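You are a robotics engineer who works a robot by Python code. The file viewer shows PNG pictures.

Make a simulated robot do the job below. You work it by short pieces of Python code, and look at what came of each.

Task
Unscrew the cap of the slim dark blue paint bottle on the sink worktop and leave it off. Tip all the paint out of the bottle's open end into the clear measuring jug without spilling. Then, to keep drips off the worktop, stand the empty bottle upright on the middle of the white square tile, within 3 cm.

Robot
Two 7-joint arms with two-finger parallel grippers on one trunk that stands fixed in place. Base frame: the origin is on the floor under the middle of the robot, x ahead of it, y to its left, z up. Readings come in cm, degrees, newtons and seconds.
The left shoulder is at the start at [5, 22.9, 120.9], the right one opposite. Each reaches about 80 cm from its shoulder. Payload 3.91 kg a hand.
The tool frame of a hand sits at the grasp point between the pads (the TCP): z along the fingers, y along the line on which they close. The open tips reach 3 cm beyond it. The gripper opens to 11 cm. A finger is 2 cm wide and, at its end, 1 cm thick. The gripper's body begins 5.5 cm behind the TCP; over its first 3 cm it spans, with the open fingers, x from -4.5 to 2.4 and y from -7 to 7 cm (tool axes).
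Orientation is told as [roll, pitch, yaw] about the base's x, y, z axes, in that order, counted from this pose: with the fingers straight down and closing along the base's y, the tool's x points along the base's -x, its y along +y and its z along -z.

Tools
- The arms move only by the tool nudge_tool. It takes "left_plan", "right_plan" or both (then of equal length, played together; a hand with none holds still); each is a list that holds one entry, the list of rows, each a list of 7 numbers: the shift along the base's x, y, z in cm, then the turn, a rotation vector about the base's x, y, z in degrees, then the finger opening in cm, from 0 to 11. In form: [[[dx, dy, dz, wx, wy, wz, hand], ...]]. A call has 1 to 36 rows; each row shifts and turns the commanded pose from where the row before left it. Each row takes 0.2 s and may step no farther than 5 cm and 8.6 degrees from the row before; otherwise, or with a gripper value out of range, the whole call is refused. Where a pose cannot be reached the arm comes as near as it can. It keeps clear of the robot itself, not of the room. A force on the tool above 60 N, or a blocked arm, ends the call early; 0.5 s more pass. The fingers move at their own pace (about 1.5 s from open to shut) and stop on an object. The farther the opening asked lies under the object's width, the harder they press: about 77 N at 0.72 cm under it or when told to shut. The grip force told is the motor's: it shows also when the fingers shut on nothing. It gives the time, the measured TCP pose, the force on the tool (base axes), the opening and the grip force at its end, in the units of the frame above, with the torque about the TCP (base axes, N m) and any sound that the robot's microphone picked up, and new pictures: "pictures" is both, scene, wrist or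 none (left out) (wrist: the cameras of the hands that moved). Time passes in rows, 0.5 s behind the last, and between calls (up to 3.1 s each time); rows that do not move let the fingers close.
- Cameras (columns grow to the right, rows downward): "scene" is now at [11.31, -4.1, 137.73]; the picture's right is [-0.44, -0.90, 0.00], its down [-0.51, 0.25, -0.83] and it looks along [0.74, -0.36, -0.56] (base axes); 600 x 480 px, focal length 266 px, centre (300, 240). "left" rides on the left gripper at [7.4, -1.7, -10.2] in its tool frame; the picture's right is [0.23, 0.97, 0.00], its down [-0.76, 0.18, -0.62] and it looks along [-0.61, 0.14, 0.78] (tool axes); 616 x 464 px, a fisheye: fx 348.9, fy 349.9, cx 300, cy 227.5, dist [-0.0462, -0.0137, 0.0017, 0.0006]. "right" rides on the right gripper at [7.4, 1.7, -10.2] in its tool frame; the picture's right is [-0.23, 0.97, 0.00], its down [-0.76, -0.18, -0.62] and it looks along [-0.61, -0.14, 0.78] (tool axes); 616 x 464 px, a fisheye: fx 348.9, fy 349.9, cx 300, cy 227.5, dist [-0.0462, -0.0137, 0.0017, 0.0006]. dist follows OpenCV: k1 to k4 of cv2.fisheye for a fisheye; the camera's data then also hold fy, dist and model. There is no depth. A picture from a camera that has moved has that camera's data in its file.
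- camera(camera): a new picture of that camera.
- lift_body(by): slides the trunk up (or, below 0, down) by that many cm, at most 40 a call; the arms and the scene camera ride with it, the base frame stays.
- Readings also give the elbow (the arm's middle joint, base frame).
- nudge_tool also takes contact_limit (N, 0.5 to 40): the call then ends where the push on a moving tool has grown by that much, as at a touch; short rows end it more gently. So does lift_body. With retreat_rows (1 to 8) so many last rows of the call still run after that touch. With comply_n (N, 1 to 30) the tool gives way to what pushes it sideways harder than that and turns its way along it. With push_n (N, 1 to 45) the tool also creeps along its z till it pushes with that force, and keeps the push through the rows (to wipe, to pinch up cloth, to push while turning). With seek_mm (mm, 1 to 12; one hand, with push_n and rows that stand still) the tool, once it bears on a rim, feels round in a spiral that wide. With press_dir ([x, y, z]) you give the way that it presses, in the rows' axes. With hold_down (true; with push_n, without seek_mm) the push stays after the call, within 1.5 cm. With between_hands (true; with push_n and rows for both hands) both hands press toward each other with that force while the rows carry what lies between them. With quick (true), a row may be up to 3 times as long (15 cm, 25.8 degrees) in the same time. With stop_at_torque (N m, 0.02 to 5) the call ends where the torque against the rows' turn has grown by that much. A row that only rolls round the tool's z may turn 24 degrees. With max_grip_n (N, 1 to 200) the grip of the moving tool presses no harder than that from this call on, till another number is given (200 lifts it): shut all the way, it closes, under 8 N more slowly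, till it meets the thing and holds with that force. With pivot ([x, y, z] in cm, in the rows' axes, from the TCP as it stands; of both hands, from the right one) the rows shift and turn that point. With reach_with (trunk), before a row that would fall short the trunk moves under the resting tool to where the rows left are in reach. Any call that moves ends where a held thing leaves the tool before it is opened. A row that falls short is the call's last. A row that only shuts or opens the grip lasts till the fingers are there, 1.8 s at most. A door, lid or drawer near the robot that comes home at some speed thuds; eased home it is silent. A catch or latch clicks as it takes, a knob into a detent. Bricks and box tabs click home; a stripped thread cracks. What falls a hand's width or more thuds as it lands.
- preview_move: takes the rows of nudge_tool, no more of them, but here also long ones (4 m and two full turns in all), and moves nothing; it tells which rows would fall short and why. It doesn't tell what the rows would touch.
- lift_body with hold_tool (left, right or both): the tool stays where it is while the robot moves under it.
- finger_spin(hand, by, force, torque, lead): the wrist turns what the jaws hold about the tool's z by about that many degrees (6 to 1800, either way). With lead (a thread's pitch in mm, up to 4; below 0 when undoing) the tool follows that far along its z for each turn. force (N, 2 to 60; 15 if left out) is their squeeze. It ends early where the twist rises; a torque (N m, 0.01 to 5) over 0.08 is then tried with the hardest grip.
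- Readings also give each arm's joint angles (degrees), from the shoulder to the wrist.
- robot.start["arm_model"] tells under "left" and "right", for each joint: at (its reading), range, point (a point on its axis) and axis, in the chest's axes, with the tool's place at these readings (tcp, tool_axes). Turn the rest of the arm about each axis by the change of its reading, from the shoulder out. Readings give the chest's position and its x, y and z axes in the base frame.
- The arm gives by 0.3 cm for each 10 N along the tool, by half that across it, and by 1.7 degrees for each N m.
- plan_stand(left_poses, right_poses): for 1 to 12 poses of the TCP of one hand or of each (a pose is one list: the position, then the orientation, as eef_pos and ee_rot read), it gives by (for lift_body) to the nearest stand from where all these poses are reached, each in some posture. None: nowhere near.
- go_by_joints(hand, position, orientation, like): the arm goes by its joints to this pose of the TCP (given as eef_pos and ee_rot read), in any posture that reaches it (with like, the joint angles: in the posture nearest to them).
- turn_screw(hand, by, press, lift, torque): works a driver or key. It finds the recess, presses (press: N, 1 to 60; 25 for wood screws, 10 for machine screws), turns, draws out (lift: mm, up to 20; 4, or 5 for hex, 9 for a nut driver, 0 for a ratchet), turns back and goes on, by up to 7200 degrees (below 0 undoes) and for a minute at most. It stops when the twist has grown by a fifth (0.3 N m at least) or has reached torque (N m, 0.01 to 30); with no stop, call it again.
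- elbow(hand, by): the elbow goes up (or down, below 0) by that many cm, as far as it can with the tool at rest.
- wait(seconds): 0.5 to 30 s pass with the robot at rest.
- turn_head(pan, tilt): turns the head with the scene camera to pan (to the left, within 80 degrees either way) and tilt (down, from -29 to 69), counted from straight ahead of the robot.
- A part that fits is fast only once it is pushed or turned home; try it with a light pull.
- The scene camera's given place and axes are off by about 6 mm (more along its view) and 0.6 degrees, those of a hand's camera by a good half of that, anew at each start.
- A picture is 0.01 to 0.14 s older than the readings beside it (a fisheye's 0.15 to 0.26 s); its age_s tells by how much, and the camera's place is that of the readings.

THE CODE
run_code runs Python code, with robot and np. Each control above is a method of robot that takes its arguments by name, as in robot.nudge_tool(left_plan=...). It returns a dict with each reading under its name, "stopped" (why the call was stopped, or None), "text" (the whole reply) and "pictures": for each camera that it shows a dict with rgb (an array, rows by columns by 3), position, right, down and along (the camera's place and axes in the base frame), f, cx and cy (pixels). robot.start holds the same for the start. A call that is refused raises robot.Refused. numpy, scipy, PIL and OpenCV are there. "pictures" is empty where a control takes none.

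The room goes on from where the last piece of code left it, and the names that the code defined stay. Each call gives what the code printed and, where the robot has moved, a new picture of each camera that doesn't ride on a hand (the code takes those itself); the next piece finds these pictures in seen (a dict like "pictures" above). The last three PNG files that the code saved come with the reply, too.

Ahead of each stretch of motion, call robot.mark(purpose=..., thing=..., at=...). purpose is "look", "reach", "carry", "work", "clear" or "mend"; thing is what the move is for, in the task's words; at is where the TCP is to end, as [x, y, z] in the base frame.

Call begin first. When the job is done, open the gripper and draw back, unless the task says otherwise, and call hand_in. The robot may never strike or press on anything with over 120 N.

Request:
begin()

```text
The code runs in /workdir/runs/start0.
t: 0.0
left_eef_pos: [28.29, -5.11, 134.65]
left_ee_rot: [-0.1, 0.0, 0.1]
left_contact_force: [-0.1, 0.2, -0.6]
left_wrist_torque: [0.01, 0.0, 0.03]
left_gripper_width: 11.01
left_gripper_force: 0.0
left_joint angles: [130.6, 2.7, -72.1, 81.0, -49.9, 111.1, -87.2]
left_elbow: [28.17, 22.16, 141.66]
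right_eef_pos: [21.44, -27.92, 141.66]
right_ee_rot: [-0.1, 0.0, 0.0]
right_contact_force: [0.5, 0.0, -0.4]
right_wrist_torque: [-0.04, 0.02, 0.0]
right_gripper_width: 11.0
right_gripper_force: 0.2
right_joint angles: [19.9, 145.9, 25.0, 97.5, -21.6, 115.2, -152.3]
right_elbow: [-2.72, -39.78, 146.06]
trunk travel left (down, up): [-42.9, 7.4]
chest position: [-0.05, -0.05, 120.85]
chest axes: [[1.0, 0.0, 0.0], [0.0, 1.0, 0.0], [0.0, 0.0, 1.0]]
head pan, tilt: [-26.1, 34.3]
at 0 s; pictures: scene
```

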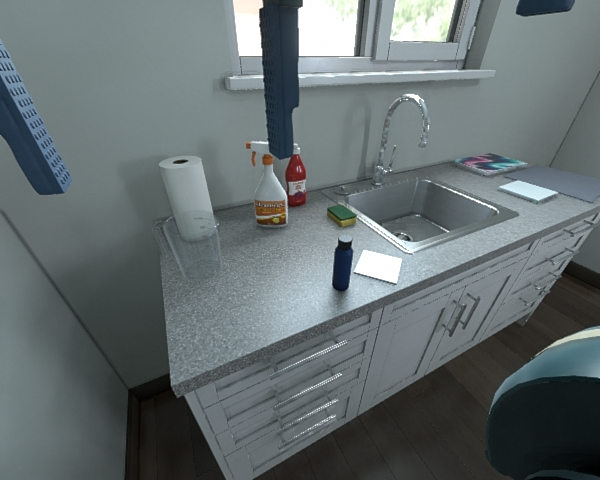

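```python
from PIL import Image
import json
print({k:(v if k not in('pictures',) else list(v.keys())) for k,v in robot.start.items()})
def save(p,name,scale=1,crop=None):
    im=Image.fromarray(p['rgb'])
    if crop: im=im.crop(crop)
    im=im.resize((int(im.width*scale),int(im.height*scale)),Image.LANCZOS)
    im.save(name)
r=robot.camera(camera='scene'); s0=r['pictures']['scene']
print({k:v for k,v in s0.items() if k!='rgb'})
save(s0,'s0.png',4,(130,130,430,330))
r=robot.camera(camera='left'); l0=r['pictures']['left']; save(l0,'l0.png',2)
print({k:v for k,v in l0.items() if k!='rgb'})
r=robot.camera(camera='right'); r0=r['pictures']['right']; save(r0,'r0.png',2)
print({k:v for k,v in r0.items() if k!='rgb'})
```

```text
{'stopped': None, 'text': 't: 0.0\nleft_eef_pos: [28.29, -5.11, 134.65]\nleft_ee_rot: [-0.1, 0.0, 0.1]\nleft_contact_force: [-0.1, 0.2, -0.6]\nleft_wrist_torque: [0.01, 0.0, 0.03]\nleft_gripper_width: 11.01\nleft_gripper_force: 0.0\nleft_joint angles: [130.6, 2.7, -72.1, 81.0, -49.9, 111.1, -87.2]\nleft_elbow: [28.17, 22.16, 141.66]\nright_eef_pos: [21.44, -27.92, 141.66]\nright_ee_rot: [-0.1, 0.0, 0.0]\nright_contact_force: [0.5, 0.0, -0.4]\nright_wrist_torque: [-0.04, 0.02, 0.0]\nright_gripper_width: 11.0\nright_gripper_force: 0.2\nright_joint angles: [19.9, 145.9, 25.0, 97.5, -21.6, 115.2, -152.3]\nright_elbow: [-2.72, -39.78, 146.06]\ntrunk travel left (down, up): [-42.9, 7.4]\nchest position: [-0.05, -0.05, 120.85]\nchest axes: [[1.0, 0.0, 0.0], [0.0, 1.0, 0.0], [0.0, 0.0, 1.0]]\nhead pan, tilt: [-26.1, 34.3]', 't': 0.0, 'left_eef_pos': [28.29, -5.11, 134.65], 'left_ee_rot': [-0.1, 0.0, 0.1], 'left_contact_force': [-0.1, 0.2, -0.6], 'left_wrist_torque': [0.01, 0.0, 0.03], 'left_gripper_width': 11.01, 'left_gripper_force': 0.0, 'left_joint angles':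 [130.6, 2.7, -72.1, 81.0, -49.9, 111.1, -87.2], 'left_elbow': [28.17, 22.16, 141.66], 'right_eef_pos': [21.44, -27.92, 141.66], 'right_ee_rot': [-0.1, 0.0, 0.0], 'right_contact_force': [0.5, 0.0, -0.4], 'right_wrist_torque': [-0.04, 0.02, 0.0], 'right_gripper_width': 11.0, 'right_gripper_force': 0.2, 'right_joint angles': [19.9, 145.9, 25.0, 97.5, -21.6, 115.2, -152.3], 'right_elbow': [-2.72, -39.78, 146.06], 'trunk travel left (down, up)': [-42.9, 7.4], 'chest position': [-0.05, -0.05, 120.85], 'chest axes': [[1.0, 0.0, 0.0], [0.0, 1.0, 0.0], [0.0, 0.0, 1.0]], 'head pan, tilt': [-26.1, 34.3], 'pictures': ['scene', 'right', 'left'], 'arm_model': {'left': {'at': [130.57, 2.65, -72.1, 80.95, -49.92, 111.09, -87.17], 'range': [[-66.0, 170.0], [-23.0, 147.0], [-147.0, 147.0], [2.0, 144.0], [-164.0, 164.0], [-115.0, 115.0], [-172.0, 172.0]], 'point': [[5.0, 16.46, 0.0], [5.0, 22.9, 0.0], [12.06, 23.33, 6.04], [28.19, 22.43, 20.66], [29.31, 13.88, 25.33], [28.39, -5.12, 32.7], [28.39, -5.13, 27.2]], 'axis': [[0.0, -1.0, 0.0], [-0.6504, 0.0, 0.7596], [-0.7588, -0.0463, -0.6497], [0.6297, -0.307, -0.7136], [0.045, 0.9315, -0.361], [0.9988, -0.0483, 0.0], [0.0001, 0.0013, 1.0]], 'slides': [False, False, False, False, False, False, False], 'tcp': [28.39, -5.15, 13.7], 'tool_axes': [[-1.0, -0.0012, 0.0001], [-0.0012, 1.0, -0.0013], [-0.0001, -0.0013, -1.0]]}, 'right': {'at': [19.93, 145.94, 25.03, 97.5, -21.57, 115.16, -152.28], 'range': [[-66.0, 170.0], [-23.0, 147.0], [-147.0, 147.0], [2.0, 144.0], [-164.0, 164.0], [-115.0, 115.0], [-172.0, 172.0]], 'point': [[5.0, -16.46, 0.0], [5.0, -22.9, 0.0], [2.37, -28.11, 7.24], [-2.21, -39.56, 25.21], [5.12, -36.54, 30.98], [21.46, -27.96, 39.66], [21.47, -27.96, 34.16]], 'axis': [[0.0, -1.0, 0.0], [-0.9401, 0.0, -0.3409], [-0.2825, -0.5601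, 0.7788], [-0.5708, 0.7506, 0.3328], [0.8012, 0.4206, 0.4256], [-0.4649, 0.8854, 0.0001], [0.0004, 0.0003, -1.0]], 'slides': [False, False, False, False, False, False, False], 'tcp': [21.47, -27.96, 20.66], 'tool_axes': [[-1.0, 0.0003, -0.0004], [0.0003, 1.0, 0.0003], [0.0004, 0.0003, -1.0]]}}}
{'position': array([ 11.31,  -4.1 , 137.73]), 'right': array([-0.4392, -0.8984,  0.    ]), 'down': array([-0.5063,  0.2476, -0.826 ]), 'along': array([ 0.7421, -0.3628, -0.5636]), 'f': 265.6, 'cx': 300.0, 'cy': 240.0, 'age_s': 0.041}
{'position': array([ 21.1 ,  -6.85, 144.9 ]), 'right': array([-0.2286,  0.9735, -0.0018]), 'down': array([0.76  , 0.1797, 0.6246]), 'along': array([ 0.6085,  0.1414, -0.7809]), 'f': 348.9, 'cx': 300.0, 'cy': 227.5, 'fy': 349.9, 'dist': array([-0.0462, -0.0137,  0.0017,  0.0006]), 'model': 'fisheye', 'age_s': 0.206}
{'position': array([ 14.13, -26.2 , 151.8 ]), 'right': array([2.274e-01, 9.738e-01, 9.000e-04]), 'down': array([ 0.7609, -0.1784,  0.6238]), 'along': array([ 0.6076, -0.1412, -0.7816]), 'f': 348.9, 'cx': 300.0, 'cy': 227.5, 'fy': 349.9, 'dist': array([-0.0462, -0.0137,  0.0017,  0.0006]), 'model': 'fisheye', 'age_s': 0.221}
at 0 s; pictures: s0.png, l0.png, r0.png
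```

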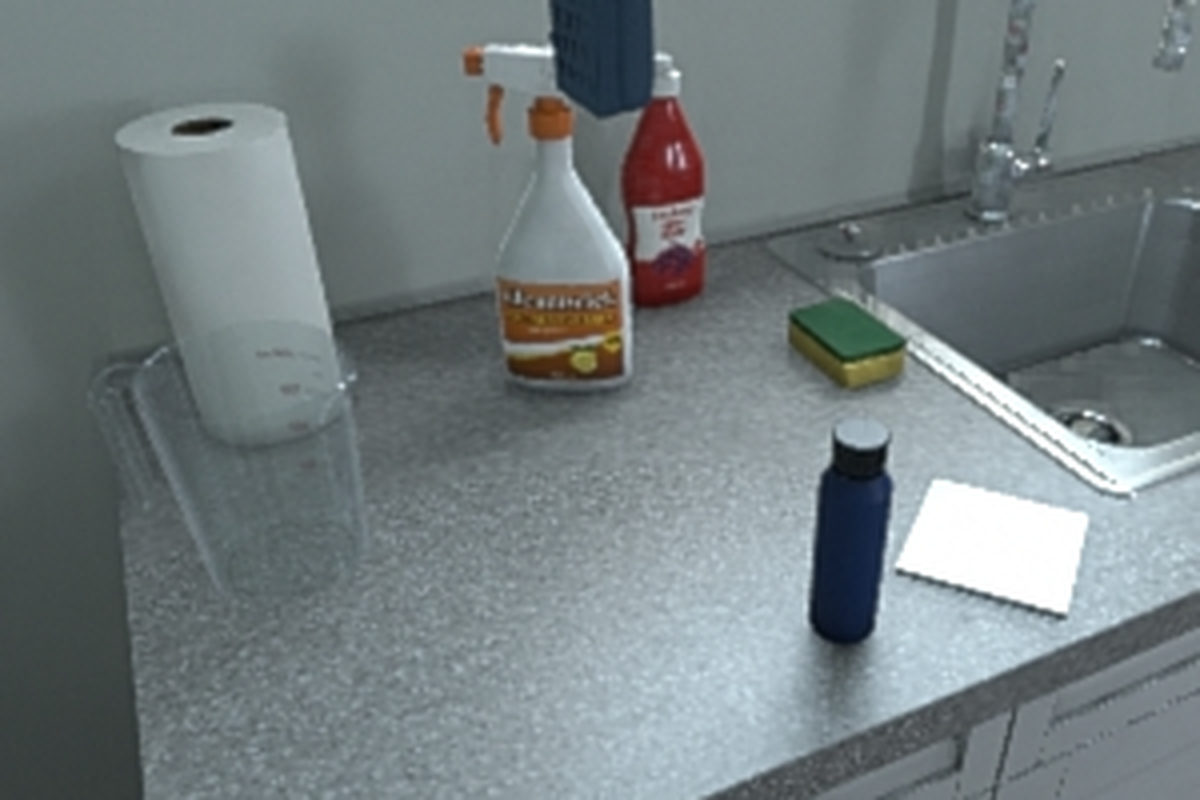

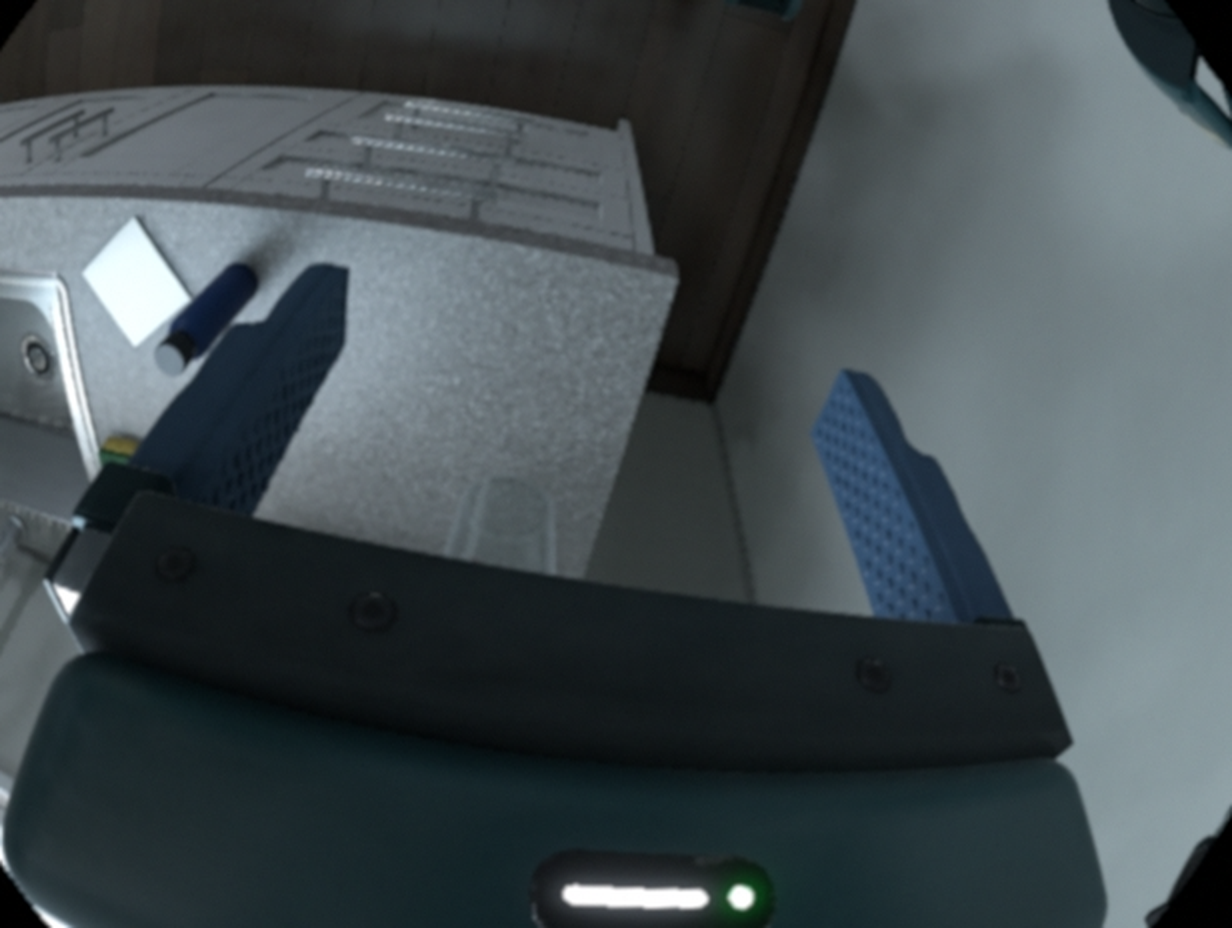

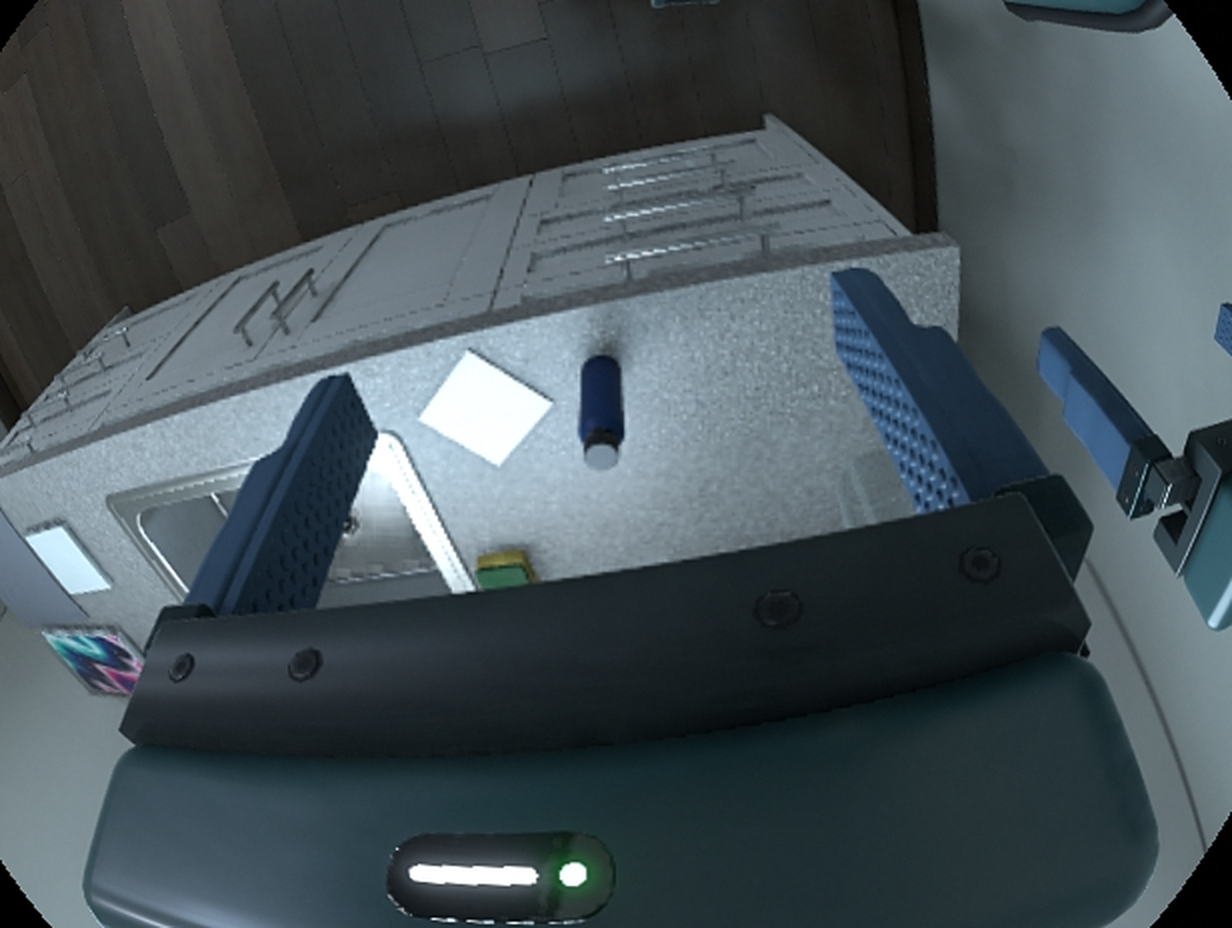

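```python
import cv2
from PIL import ImageDraw
from scipy.spatial.transform import Rotation as Rot
np.set_printoptions(precision=2,suppress=True)
def ray(p,u,v):
    if p.get('model')=='fisheye':
        K=np.array([[p['f'],0,p['cx']],[0,p['fy'],p['cy']],[0,0,1.]])
        xd=(u-p['cx'])/p['f']; yd=(v-p['cy'])/p['fy']; td=np.hypot(xd,yd); k=p['dist']; t=td
        for i in range(20):
            f=t*(1+k[0]*t**2+k[1]*t**4+k[2]*t**6+k[3]*t**8)-td
            df=1+3*k[0]*t**2+5*k[1]*t**4+7*k[2]*t**6+9*k[3]*t**8
            t-=f/df
        s=np.sin(t)/max(td,1e-9)
        d=xd*s*np.array(p['right'])+yd*s*np.array(p['down'])+np.cos(t)*np.array(p['along'])
    else:
        d=(u-p['cx'])/p['f']*np.array(p['right'])+(v-p['cy'])/p['f']*np.array(p['down'])+np.array(p['along'])
    return np.array(p['position']),d/np.linalg.norm(d)
def proj(p,X):
    X=np.atleast_2d(np.array(X,float))-np.array(p['position'])
    x=X@np.array(p['right']); y=X@np.array(p['down']); z=X@np.array(p['along'])
    if p.get('model')=='fisheye':
        r=np.hypot(x,y); t=np.arctan2(r,z); k=p['dist']
        td=t*(1+k[0]*t**2+k[1]*t**4+k[2]*t**6+k[3]*t**8)
        return np.c_[p['cx']+p['f']*td*x/r,p['cy']+p['fy']*td*y/r]
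    return np.c_[p['cx']+p['f']*x/z,p['cy']+p['f']*y/z]
def tri(obs):
    A=np.zeros((3,3));b=np.zeros(3)
    for p,u,v in obs:
        o,d=ray(p,u,v);M=np.eye(3)-np.outer(d,d);A+=M;b+=M@o
    X=np.linalg.solve(A,b)
    return X,[ (proj(p,X)[0]-[u,v]).round(1).tolist() for p,u,v in obs]
def onz(p,u,v,z):
    o,d=ray(p,u,v);return o+d*(z-o[2])/d[2]
def zoom(p,name,box,scale,lines=(),gain=1.0,gamma=1.0,step=10):
    a=np.clip(255*(p['rgb']/255.*gain)**gamma,0,255).astype(np.uint8)
    im=Image.fromarray(a).crop(box); im=im.resize((im.width*scale,im.height*scale),Image.BICUBIC)
    d=ImageDraw.Draw(im)
    for u in range((box[0]//step+1)*step,box[2],step):
        x=(u-box[0]+.5)*scale; d.line([(x,0),(x,6)],fill='yellow'); d.text((x-8,7),str(u),fill='yellow')
    for v in range((box[1]//step+1)*step,box[3],step):
        y=(v-box[1]+.5)*scale; d.line([(0,y),(6,y)],fill='yellow'); d.text((8,y-5),str(v),fill='yellow')
    for L in lines:
        q=(proj(p,L)-np.array(box[:2])+.5)*scale
        if len(q)==1: d.ellipse([q[0,0]-3,q[0,1]-3,q[0,0]+3,q[0,1]+3],outline='red')
        else: d.line([tuple(t) for t in q],fill='red',width=1)
    im.save(name)
def circ(c,r,n=40):
    t=np.linspace(0,2*np.pi,n); return np.c_[c[0]+r*np.cos(t),c[1]+r*np.sin(t),c[2]+0*t]
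zoom(s0,'a.png',(320,220,420,300),10)
zoom(l0,'b.png',(30,100,140,200),9)
zoom(r0,'c.png',(200,160,330,245),9)
```

```text
at 0 s; pictures: a.png, b.png, c.png
```

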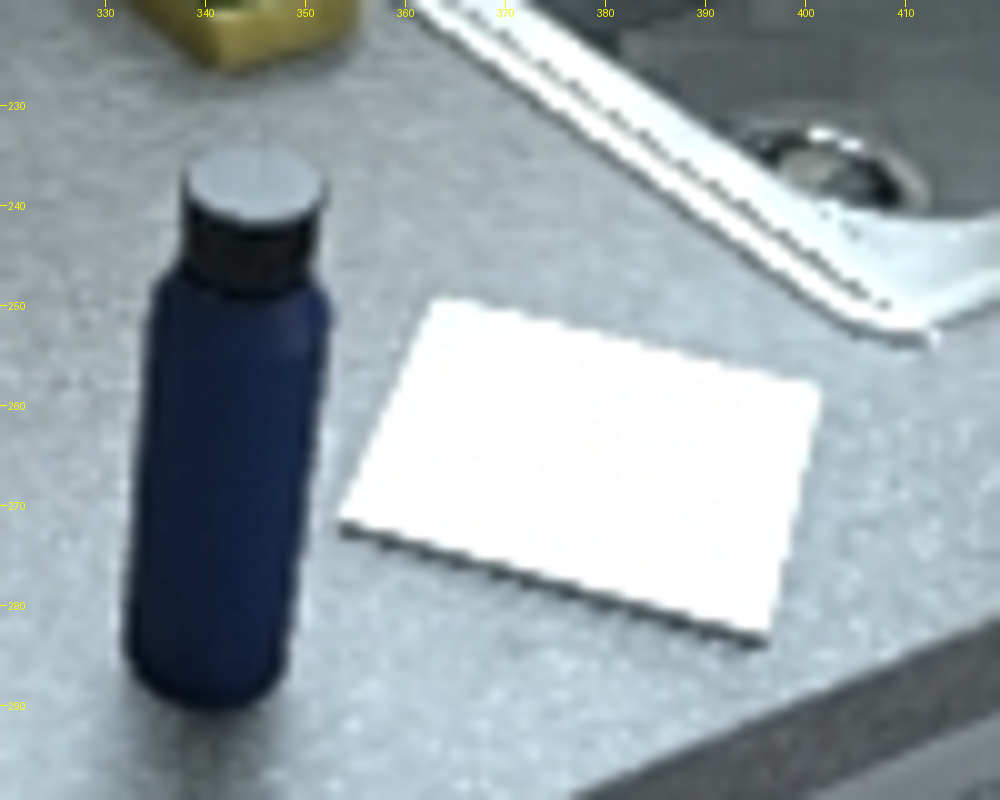

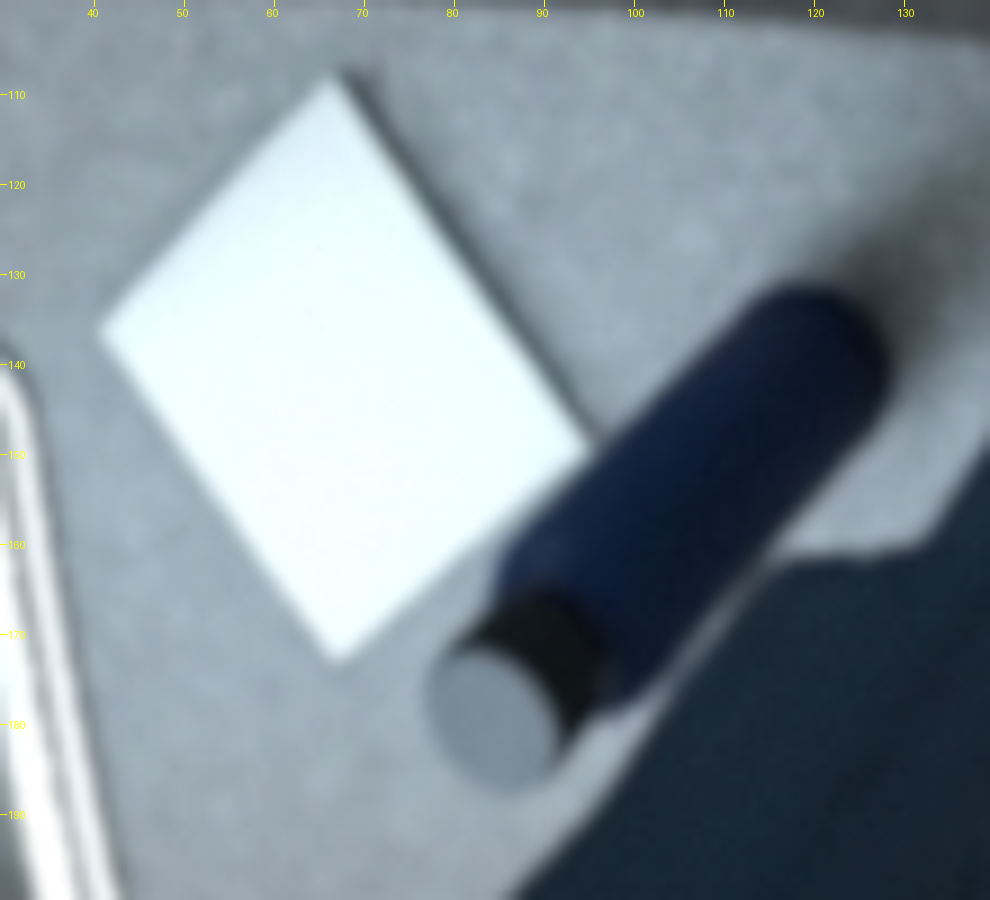

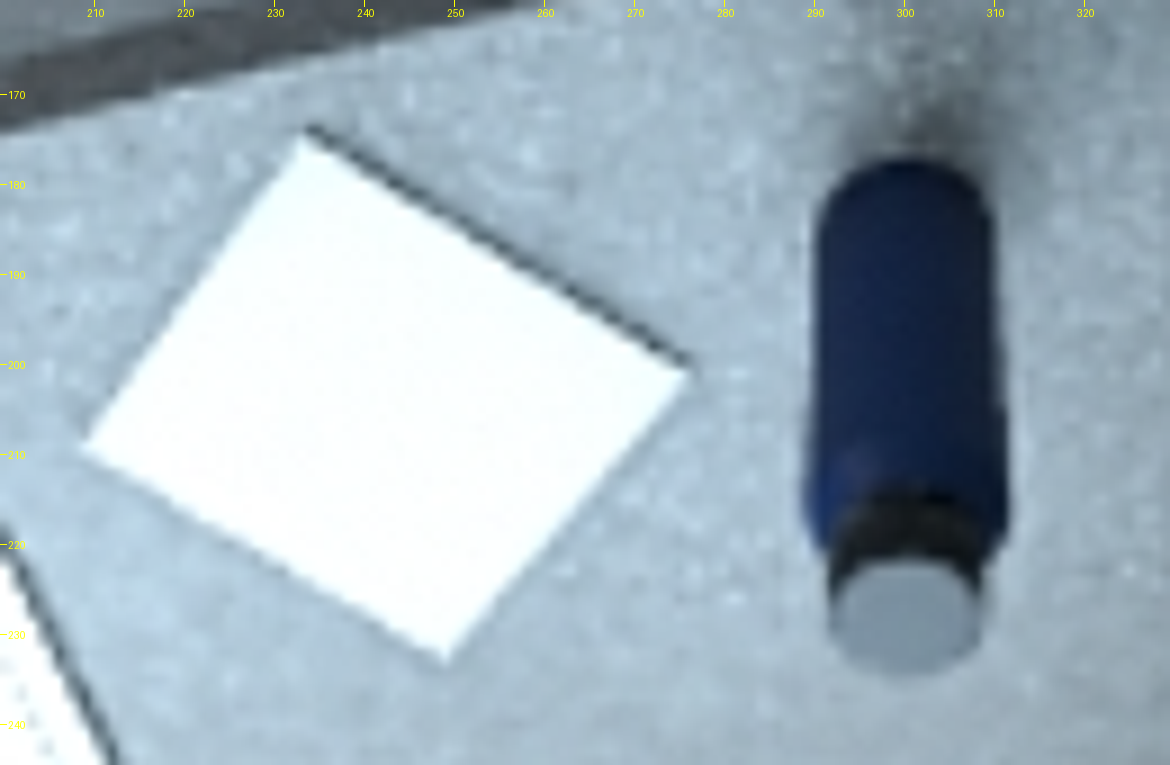

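```python
def px(box,s,x,y): return (box[0]+x/s-.5, box[1]+y/s-.5)
S=lambda x,y:(s0,)+px((320,220),10,x,y)
L=lambda x,y:(l0,)+px((30,100),9,x,y)
Rr=lambda x,y:(r0,)+px((200,160),9,x,y)
F={'near':[S(768,634),L(333,72),Rr(303,133)],'left':[S(338,517),L(595,450),Rr(692,372)],'far':[S(436,296),L(337,667),Rr(446,665)],'right':[S(822,385),L(96,328),Rr(78,445)],'cap':[S(255,184),L(492,720),Rr(905,617)],
'corner':[(s0,171.5,386),(l0,339,139),(r0,479.5,123)]}
for k,o in F.items():
    print(k,*tri(o),'|',tri(o[1:])[0],tri([o[0],o[2]])[0])
zoom(s0,'a.png',(140,190,240,300),9,gain=1.3)
zoom(l0,'b.png',(205,120,355,300),5,gain=1.3)
zoom(r0,'c.png',(400,100,500,280),5,gain=1.3)
```

```text
near [ 44.76 -47.16  91.23] [[-0.7, 0.2], [-0.8, -0.2], [0.1, -0.1]] | [ 45.04 -47.37  90.67] [ 44.56 -47.07  91.54]
left [ 53.44 -40.41  90.85] [[-0.4, 0.3], [-0.7, -0.3], [0.2, 0.3]] | [ 53.77 -40.57  90.3 ] [ 53.22 -40.36  91.12]
far [ 60.34 -48.87  90.97] [[-0.3, 0.0], [-0.4, 0.2], [-0.1, -0.3]] | [ 60.5  -48.94  90.77] [ 60.3  -48.86  91.07]
right [ 51.48 -55.37  91.51] [[-0.4, 0.4], [-0.7, -0.1], [0.2, 0.2]] | [ 51.83 -55.71  90.88] [ 51.27 -55.25  91.8 ]
cap [ 50.95 -34.66 104.68] [[0.1, 0.6], [-0.6, 0.3], [0.5, 0.2]] | [ 51.16 -34.8  104.31] [ 50.92 -34.68 104.77]
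corner [44.33  5.82 88.24] [[1.0, -1.1], [1.1, 1.2], [-0.5, -1.3]] | [43.74  5.2  89.73] [44.89  6.26 87.42]
at 0 s; pictures: a.png, b.png, c.png
```

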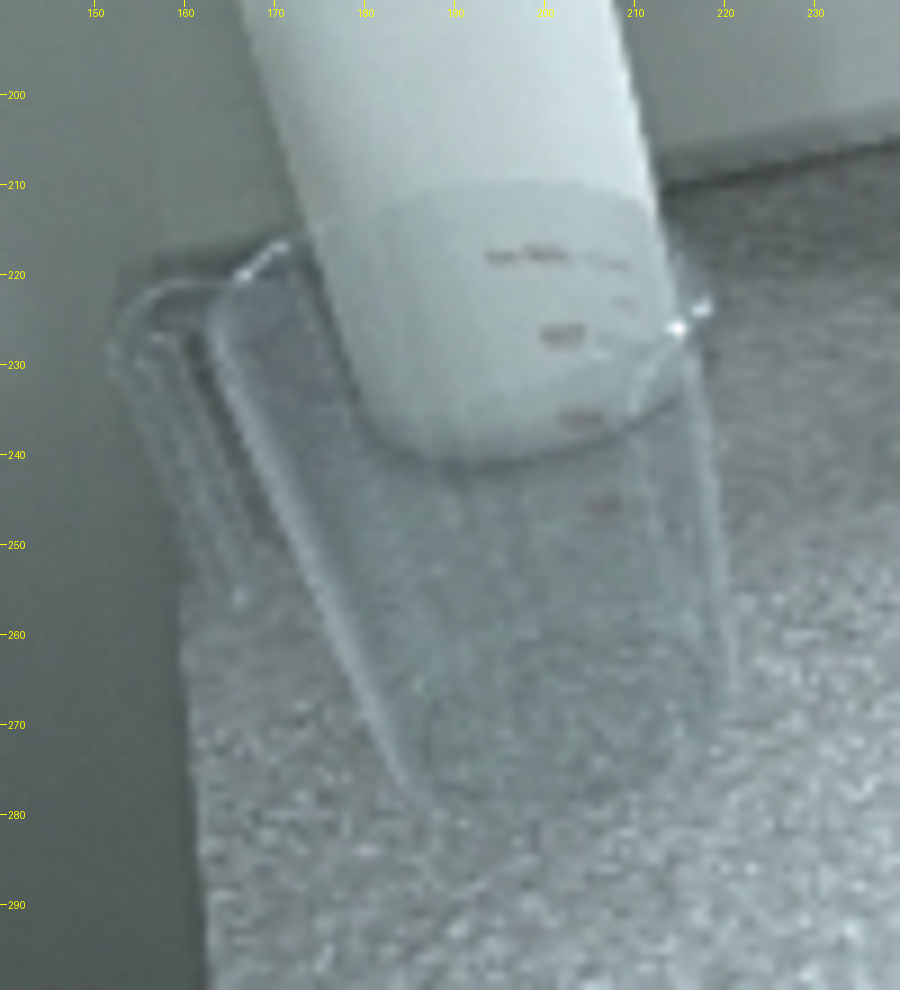

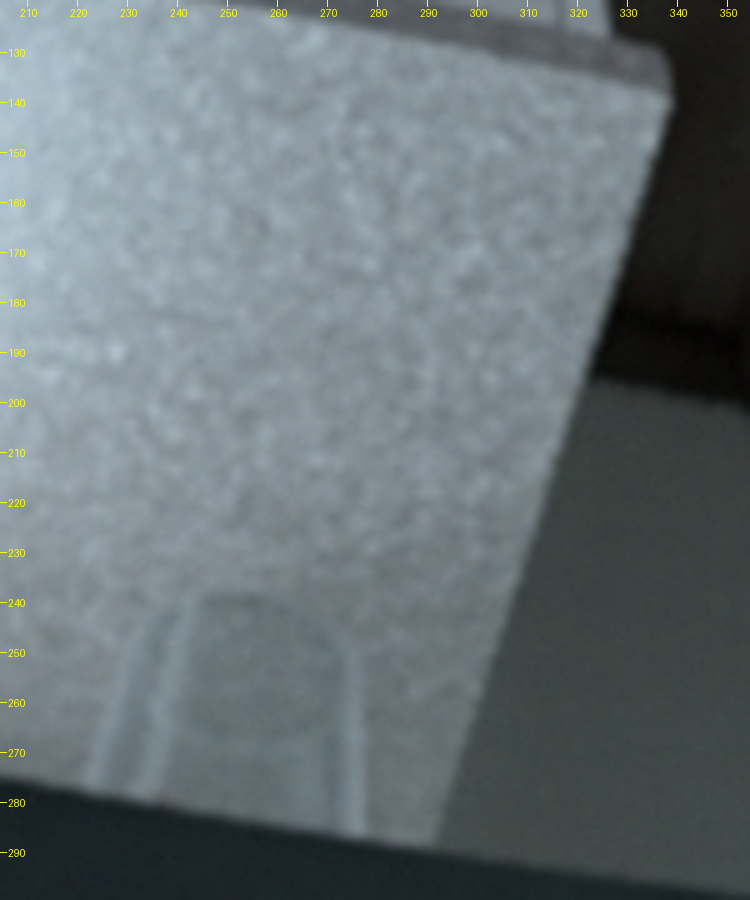

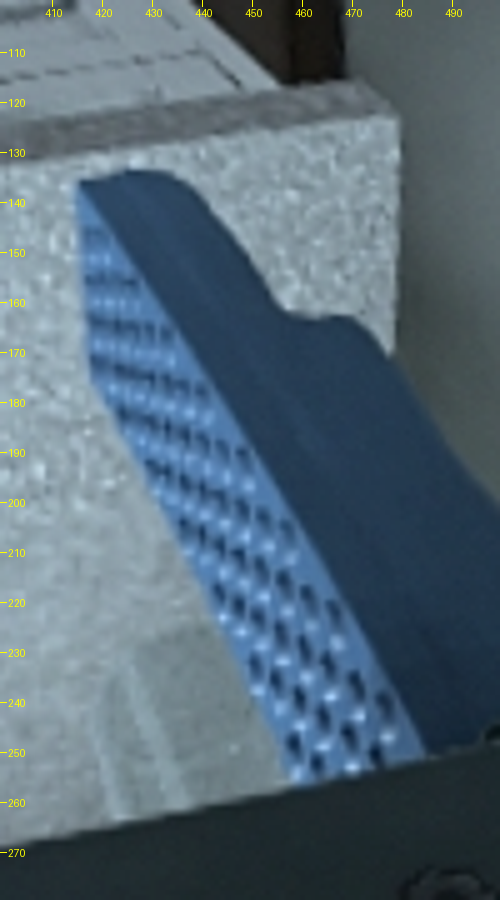

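```python
for z in (90,90.5):
    print(z,'corner',[onz(*o,z) for o in F['corner']])
    print('jugbase',onz(s0,203,269,z),onz(l0,254,253,z))
    print('paper base', onz(s0,197,231,z),'spray',onz(s0,271,223,z),'red',onz(s0,296,203,z),'sponge',onz(s0,341,220,z))
    print('back', onz(s0,220,209,z), onz(s0,310,192,z))
b=np.array([51.05,-34.7,0])
ls=[circ([51.05,-34.7,104.5],1.5),circ([51.05,-34.7,102.3],1.5),circ([51.05,-34.7,100.8],2.05),circ([51.05,-34.7,90.6],2.05)]
zoom(s0,'a.png',(320,220,370,300),12,ls)
zoom(r0,'c.png',(270,160,330,245),10,ls)
J=[circ([73,-4.5,90.3],4.5),circ([73,-4.5,104.5],6)]
zoom(s0,'b.png',(140,190,240,300),9,J,gain=1.3)
```

```text
90 corner [array([43.03,  5.65, 90.  ]), array([43.44,  5.17, 90.  ]), array([43.79,  5.05, 90.  ])]
jugbase [73.16 -4.66 90.  ] [73.01 -4.97 90.  ]
paper base [94.15 -6.13 90.  ] spray [ 88.17 -30.32  90.  ] red [ 98.49 -44.94  90.  ] sponge [ 79.13 -53.61  90.  ]
back [106.68 -16.47  90.  ] [105.44 -54.95  90.  ]
90.5 corner [array([42.7 ,  5.55, 90.5 ]), array([43.24,  5.06, 90.5 ]), array([43.55,  4.8 , 90.5 ])]
jugbase [72.51 -4.65 90.5 ] [72.54 -4.99 90.5 ]
paper base [93.28 -6.11 90.5 ] spray [ 87.37 -30.04  90.5 ] red [ 97.58 -44.51  90.5 ] sponge [ 78.42 -53.09  90.5 ]
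back [105.68 -16.34  90.5 ] [104.45 -54.41  90.5 ]
at 0 s; pictures: a.png, c.png, b.png
```

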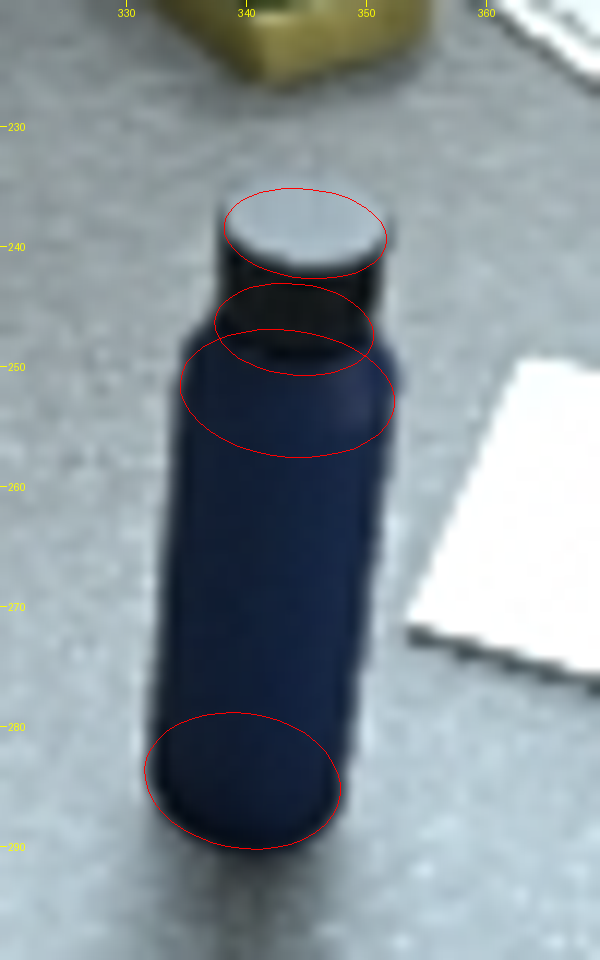

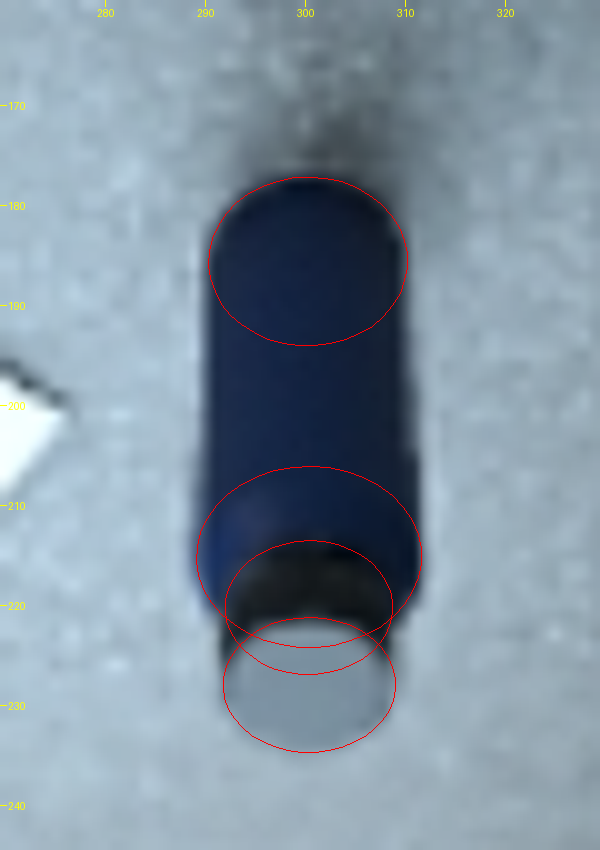

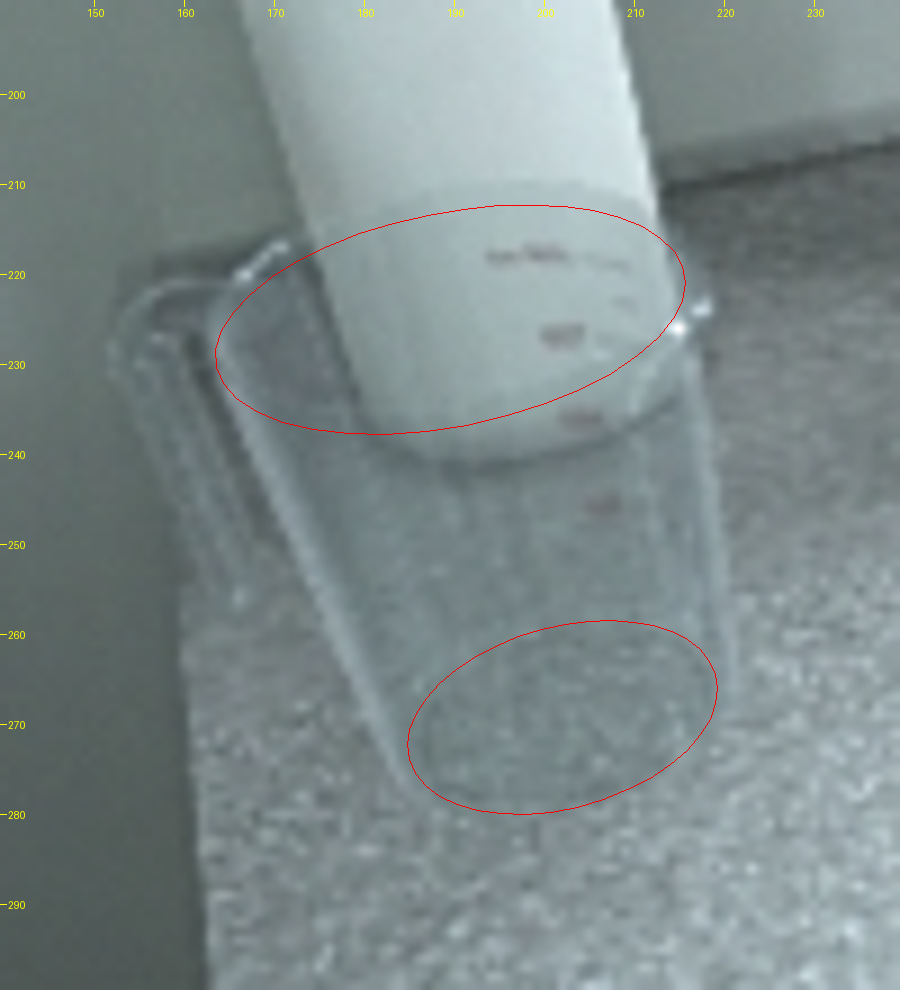

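```python
from scipy.optimize import least_squares
AM=robot.start['arm_model']
R0=np.array([[-1,0,0],[0,1,0],[0,0,-1.]])
def rpy2R(e): return Rot.from_euler('xyz',e,degrees=True).as_matrix()@R0
def R2rpy(R): return Rot.from_matrix(R@R0.T).as_euler('xyz',degrees=True)
CH=np.array([-0.05,-0.05,120.85])
def fk(h,q,ch=None):
    ch=CH if ch is None else ch
    m=AM[h];R=np.eye(3);t=np.zeros(3);pts=[]
    for i in range(7):
        a=np.array(m['axis'][i]);a=a/np.linalg.norm(a);p=np.array(m['point'][i])
        pts.append(R@p+t+ch)
        Ri=Rot.from_rotvec(a*np.radians(q[i]-m['at'][i])).as_matrix()
        t=R@(p-Ri@p)+t;R=R@Ri
    return R@np.array(m['tcp'])+t+ch,R@np.array(m['tool_axes']).T,np.array(pts)
def ik(h,P,R,q0,w=0.003,ch=None):
    rg=np.array(AM[h]['range'])
    def f(q):
        p,r,_=fk(h,q,ch)
        return np.r_[p-P,Rot.from_matrix(r@R.T).as_rotvec()*30,w*(q-q0)]
    s=least_squares(f,np.clip(q0,rg[:,0]+.1,rg[:,1]-.1),bounds=(rg[:,0],rg[:,1]))
    return s.x,np.linalg.norm(s.fun[:6])
def side(yaw,roll=0,pitch=0):
    # fingers horizontal toward yaw, camera up; roll about the tool z
    B=np.array([[0,0,1],[0,-1,0],[1,0,0.]])
    return Rot.from_euler('z',yaw,degrees=True).as_matrix()@Rot.from_euler('y',pitch,degrees=True).as_matrix()@B@Rot.from_euler('z',roll,degrees=True).as_matrix()
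print(np.linalg.det(side(0)),R2rpy(side(0)))
for h in('left','right'):
    print(h,fk(h,np.zeros(7)))
rng=np.random.default_rng(0)
rg=np.array(AM['right']['range'])
for yaw in (-15,0,15):
  for roll in (0,180):
    print('yaw',yaw,'roll',roll)
    for i in range(6):
        q,e=ik('right',np.array([51,-34.7,96.5]),side(yaw,roll),rng.uniform(rg[:,0],rg[:,1]),w=0.0005)
        if e<.1: print('  ',q.round(0),fk('right',q)[2][3])
```

```text
solution.py:74: UserWarning: Gimbal lock detected. Setting third angle to zero since it is not possible to uniquely determine all angles.
1.0 [180.  90.   0.]
left (array([ 4.94, 22.85, 40.85]), array([[-1., -0., -0.],
       [-0.,  1.,  0.],
       [ 0.,  0., -1.]]), array([[  4.95,  16.41, 120.85],
       [  4.95,  22.85, 120.85],
       [  4.95,  22.85, 111.55],
       [  6.95,  22.85,  89.85],
       [  4.95,  22.85,  80.25],
       [  4.94,  22.86,  59.85],
       [  4.94,  22.86,  54.35]]))
right (array([  4.94, -22.95,  40.86]), array([[-1.,  0., -0.],
       [ 0.,  1.,  0.],
       [ 0.,  0., -1.]]), array([[  4.95, -16.51, 120.85],
       [  4.95, -22.95, 120.85],
       [  4.95, -22.95, 111.55],
       [  6.96, -22.95,  89.85],
       [  4.95, -22.95,  80.25],
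       [  4.95, -22.95,  59.86],
       [  4.94, -22.95,  54.36]]))
yaw -15 roll 0
   [  71.   63. -118.  112.  143.   79.  127.] [ 19.64 -49.67 114.91]
   [  93.  -23.  147.  112. -151.   87. -142.] [ 33.96 -11.84 120.57]
   [   5.  -23.   33.  112. -138.   26.  -62.] [  8.93 -11.84  92.11]
   [  3.  50. -30. 112. 130.  51.  96.] [  7.61 -46.02 100.21]
   [  1.  47. -26. 112. -50. -49. -87.] [  6.97 -45.17  99.24]
   [   5.  -23.   33.  112. -138.   26.  -62.] [  8.93 -11.84  92.11]
yaw -15 roll 180
   [  -7.    8.    7.  112.  153.   19. -146.] [  3.35 -27.53  90.17]
   [ 19.  60. -53. 112. -47. -62. 107.] [ 11.46 -49.13 105.45]
   [ 50.  65. -91. 112. -42. -72. 119.] [ 16.26 -50.23 111.21]
yaw 0 roll 0
   [  -9.   22.    7.  110. -164.   12.    7.] [  2.25 -34.66  92.2 ]
   [ 84. -23. 134. 110.  20. -97.  50.] [ 33.73 -12.18 116.31]
   [ -10.   33.   -1.  110.  -29.  -13. -119.] [  2.41 -39.74  94.84]
yaw 0 roll 180
   [  89.   64. -140.  110.  -50.  -68.  142.] [ 19.58 -50.29 118.99]
   [ 27.  70. -65. 110. 123.  48. -55.] [ 11.25 -51.5  110.34]
   [ 10. -21.  44. 110.  57. -50. -75.] [ 11.7  -12.95  92.22]
yaw 15 roll 0
   [ 24. -21.  61. 105.  57. -78.  98.] [ 17.91 -13.53  94.23]
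   [ -8.  26.  12. 105. -90.  21. -62.] [  2.93 -36.68  93.06]
   [  12.  -12.   45.  105. -114.   64.  -75.] [ 12.6  -17.85  91.18]
   [ -10.   46.   -4.  105. -164.   -3.   28.] [  3.26 -45.27  99.31]
yaw 15 roll 180
   [ 31.  75. -69. 105. -81. -36. 151.] [ 10.67 -52.34 112.58]
   [  95.   -1.  147.  105.  -15. -108. -151.] [ 36.   -23.43 121.61]
   [ -8.  24.  13. 105.  89. -23. -62.] [  3.09 -35.79  92.62]
   [ 50.  76. -91. 105. 101.  41. -27.] [ 12.33 -52.46 114.56]
   [ -2.   7.  26. 105.  78. -42. -65.] [  5.88 -27.51  90.14]
at 0 s; pictures: none, as the robot has not moved
```

```python
print('left wall floor', onz(l0,356,200,0), onz(l0,420,10,0), onz(s0,128,390,8), onz(r0,466,100,0))
qr0=np.array(robot.start['right_joint angles']); ql0=np.array(robot.start['left_joint angles'])
seq=[('pre',[39,-32.6,101],side(-10)),('grasp',[51,-34.7,96.3],side(-10)),('meet',[49,-11,100],side(5)),('pour45',[72.5,-14,108],side(5,-45)),('pour90',[72,-15,109],side(5,-90)),('pour150',[72,-9,115],side(5,-150)),('tile',[52.5,-48,97],side(-25))]
for q in ([0,45,-20,115,130,45,96],[0,45,-20,115,-50,-45,-84]):
  q=np.array(q,float)
  for n,P,R in seq:
    q,e=ik('right',np.array(P),R,q); print(n,q.round(0),round(e,2),fk('right',q)[2][3])
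    if n=='pre': qp=q.copy()
  for s in np.linspace(0,1,11):
    p,R,pts=fk('right',qr0+(qp-qr0)*s); print('   ',p,R[:,2],pts[3])
try:
    print(robot.plan_stand(right_poses=[list(P)+list(R2rpy(R)) for n,P,R in seq],left_poses=[[49,-11,109,0,0,0],[53,-3,93.5,0,0,0]])['text'])
except Exception as e: print(e)
```

```text
left wall floor [110.19  42.9    0.  ] [11.17 41.35  0.  ] [104.58  41.09   8.  ] [73.59 42.86  0.  ]
pre [-32.  55.  -9. 137. 125.  52.  95.] 0.0 [ -2.74 -48.29 104.6 ]
grasp [ -4.  45. -19. 111. 129.  38.  92.] 0.0 [  5.32 -44.51  98.49]
meet [  9.  25. -42. 119. 132.  48.  66.] 0.0 [ 10.98 -34.72  92.74]
pour45 [ 55.  23. -56.  75. 155.  35.  31.] 0.0 [ 29.55 -33.5  105.08]
pour90 [ 65.  30. -73.  78. 158.  40.   0.] 0.0 [ 30.58 -36.59 109.8 ]
pour150 [ 61.  17. -54.  78. 164.  44. -85.] 0.03 [ 31.83 -30.44 107.19]
tile [  1.  14.  19. 100. 164.  17.  28.] 0.01 [  7.18 -31.14  90.97]
    [ 21.43 -28.04 141.49] [-0.  0. -1.] [ -2.24 -39.63 146.05]
    [ 22.64 -25.79 137.95] [-0.2   0.37 -0.91] [  0.87 -43.61 143.68]
    [ 23.23 -23.75 136.64] [-0.39  0.68 -0.63] [  3.58 -47.06 140.39]
    [ 24.33 -22.98 137.09] [-0.48  0.85 -0.21] [  5.7  -49.88 136.31]
    [ 26.72 -24.09 137.99] [-0.43  0.87  0.25] [  7.05 -52.   131.64]
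    [ 30.5  -26.99 137.69] [-0.23  0.73  0.65] [  7.54 -53.37 126.61]
    [ 35.02 -30.89 134.78] [0.08 0.48 0.88] [  7.11 -53.93 121.47]
    [ 39.09 -34.55 128.69] [0.42 0.19 0.89] [  5.76 -53.69 116.47]
    [ 41.5  -36.61 119.94] [ 0.72 -0.05  0.69] [  3.58 -52.65 111.85]
    [ 41.48 -36.06 110.03] [ 0.91 -0.18  0.36] [  0.69 -50.83 107.83]
    [ 39.  -32.6 101. ] [ 0.98 -0.17  0.  ] [ -2.74 -48.29 104.6 ]
pre [-32.  55.  -9. 137. -55. -52. -85.] 0.0 [ -2.73 -48.29 104.6 ]
grasp [ -4.  45. -19. 111. -51. -38. -88.] 0.0 [  5.33 -44.52  98.49]
meet [   9.   25.  -42.  119.  -48.  -48. -114.] 0.0 [ 10.99 -34.72  92.74]
pour45 [  55.   23.  -56.   75.  -25.  -35. -149.] 0.0 [ 29.55 -33.5  105.09]
pour90 [  72.   31.  -83.   78.  -21.  -42. -172.] 0.0 [ 31.27 -37.08 112.32]
pour150 [ 112.   10. -147.   75.   -9.  -48. -172.] 4.93 [ 34.08 -26.99 130.86]
tile [  87.   68. -135.  100.  -32.  -72.  -41.] 0.0 [ 17.87 -51.13 118.8 ]
    [ 21.43 -28.04 141.49] [-0.  0. -1.] [ -2.24 -39.63 146.05]
    [ 28.47 -28.86 136.7 ] [ 0.1   0.21 -0.97] [  0.87 -43.61 143.68]
    [ 34.52 -28.98 131.61] [ 0.21  0.4  -0.89] [  3.58 -47.06 140.39]
    [ 39.43 -28.63 126.48] [ 0.32  0.56 -0.77] [  5.69 -49.88 136.31]
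    [ 43.11 -28.05 121.56] [ 0.44  0.66 -0.61] [  7.05 -52.   131.65]
    [ 45.54 -27.52 117.04] [ 0.56  0.7  -0.44] [  7.54 -53.37 126.62]
    [ 46.74 -27.3  113.03] [ 0.7   0.66 -0.27] [  7.11 -53.93 121.48]
    [ 46.74 -27.65 109.54] [ 0.83  0.55 -0.12] [  5.77 -53.7  116.47]
    [ 45.52 -28.69 106.46] [ 0.93  0.36 -0.02] [  3.59 -52.65 111.85]
    [ 42.98 -30.42 103.66] [0.99 0.11 0.03] [  0.7  -50.84 107.84]
    [ 39.  -32.6 101. ] [ 0.98 -0.17  0.  ] [ -2.73 -48.29 104.6 ]
by: 0.0
at 0 s; pictures: scene
```

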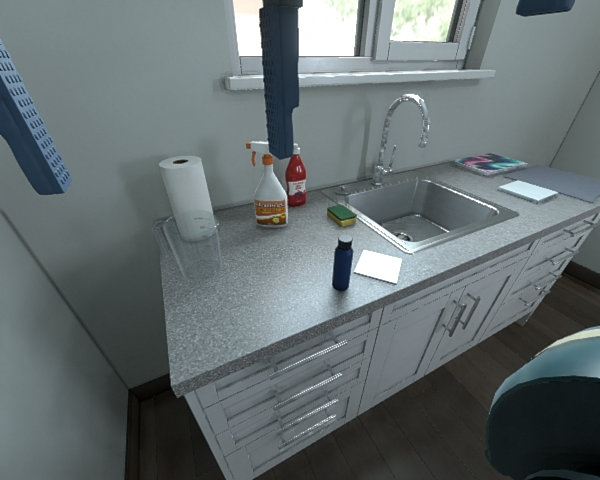

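```python
def rows_between(P0,R0_,P1,R1,g,n=1,flip=False):
    rv=Rot.from_matrix(R1@R0_.T).as_rotvec()
    if flip: a=np.linalg.norm(rv); rv=rv/a*(a-2*np.pi)
    return [list((np.array(P1)-P0)/n)+list(np.degrees(rv)/n)+[g] for i in range(n)]
Pr=np.array(robot.start['right_eef_pos']); Rr_=rpy2R(robot.start['right_ee_rot'])
for flip in (False,True):
    rows=rows_between(Pr,Rr_,seq[0][1],seq[0][2],8,4,flip)
    for a,b in zip(seq[:5],seq[1:6]): rows+=rows_between(np.array(a[1]),a[2],b[1],b[2],8)
    print(np.array(rows[0]))
    r=robot.preview_move(right_plan=[[list(map(float,x)) for x in rows]]); print(r['text']); print([k for k in r])
```

```text
[  4.39  -1.17 -10.16 -30.5    2.7   30.5    8.  ]
right hand would fall short: row 2, 3, 4, 5, 6, 7, 8, 9 (row 2: joint 4, 7 at its end (1 is at the shoulder); short by 1.2 cm and 5.0 degrees; another posture of the arm reaches the last pose; with reach_with the robot looks for a place from which the rows are in reach)
['stopped', 'text', 'right hand would fall short', 'pictures']
[  4.39  -1.17 -10.16  33.02  -2.92 -33.02   8.  ]
right hand would fall short: row 3, 4, 9 (row 3: joint 4 at its end (1 is at the shoulder); short by 5.5 cm and 24.0 degrees; another posture of the arm reaches the last pose; with reach_with the robot looks for a place from which the rows are in reach)
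['stopped', 'text', 'right hand would fall short', 'pictures']
at 0 s; pictures: scene
```

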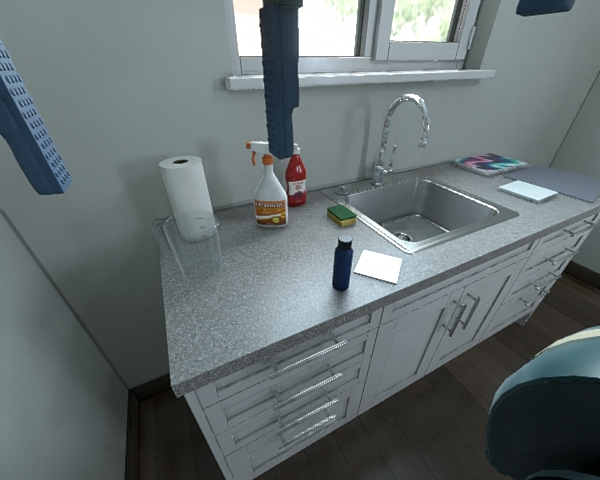

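```python
import warnings; warnings.filterwarnings('ignore')
P=np.array([40,-32.8,101.]);R=side(-10)
q,e=ik('right',P,R,np.array([-28,52,-10,134,125,50,95.]));print(q,e)
robot.mark(purpose='reach',thing='slim dark blue paint bottle',at=[51.05,-34.7,96.3])
r=robot.go_by_joints(hand='right',position=P.tolist(),orientation=R2rpy(R).tolist(),like=q.tolist())
print(r['text']); last=r
r1=robot.camera(camera='right')['pictures']['right']
ls=[circ([51.05,-34.7,104.6],1.5),circ([51.05,-34.7,102.5],1.5),circ([51.05,-34.7,100.8],2.05),circ([51.05,-34.7,90.6],2.05)]
zoom(r1,'a.png',(0,0,616,464),2,ls,step=50)
```

```text
[-29.25  54.28  -8.92 136.09 126.58  50.45  93.27] 0.00018947855076898164
t: 5.5
left_eef_pos: [28.29, -5.11, 134.65]
left_ee_rot: [-0.1, 0.0, 0.1]
left_contact_force: [0.0, 0.2, -0.6]
left_wrist_torque: [-0.01, 0.0, 0.01]
left_gripper_width: 11.01
left_gripper_force: 0.0
left_joint angles: [130.5, 2.7, -72.1, 81.2, -50.0, 111.0, -87.1]
left_elbow: [28.49, 22.49, 141.54]
right_eef_pos: [40.07, -32.95, 100.99]
right_ee_rot: [-119.4, 90.0, 50.7]
right_contact_force: [-0.3, 0.0, 0.5]
right_wrist_torque: [-0.04, 0.0, 0.0]
right_gripper_width: 11.0
right_gripper_force: 0.1
right_joint angles: [-27.5, 59.8, -13.2, 135.7, 125.4, 55.0, 98.3]
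right_elbow: [-0.62, -49.5, 106.1]
trunk travel left (down, up): [-42.9, 7.4]
chest position: [-0.05, -0.01, 121.03]
chest axes: [[1.0, 0.0, 0.0], [0.0, 1.0, 0.0], [0.0, 0.0, 1.0]]
head pan, tilt: [-26.1, 34.3]
at 5 s; pictures: scene, a.png
```

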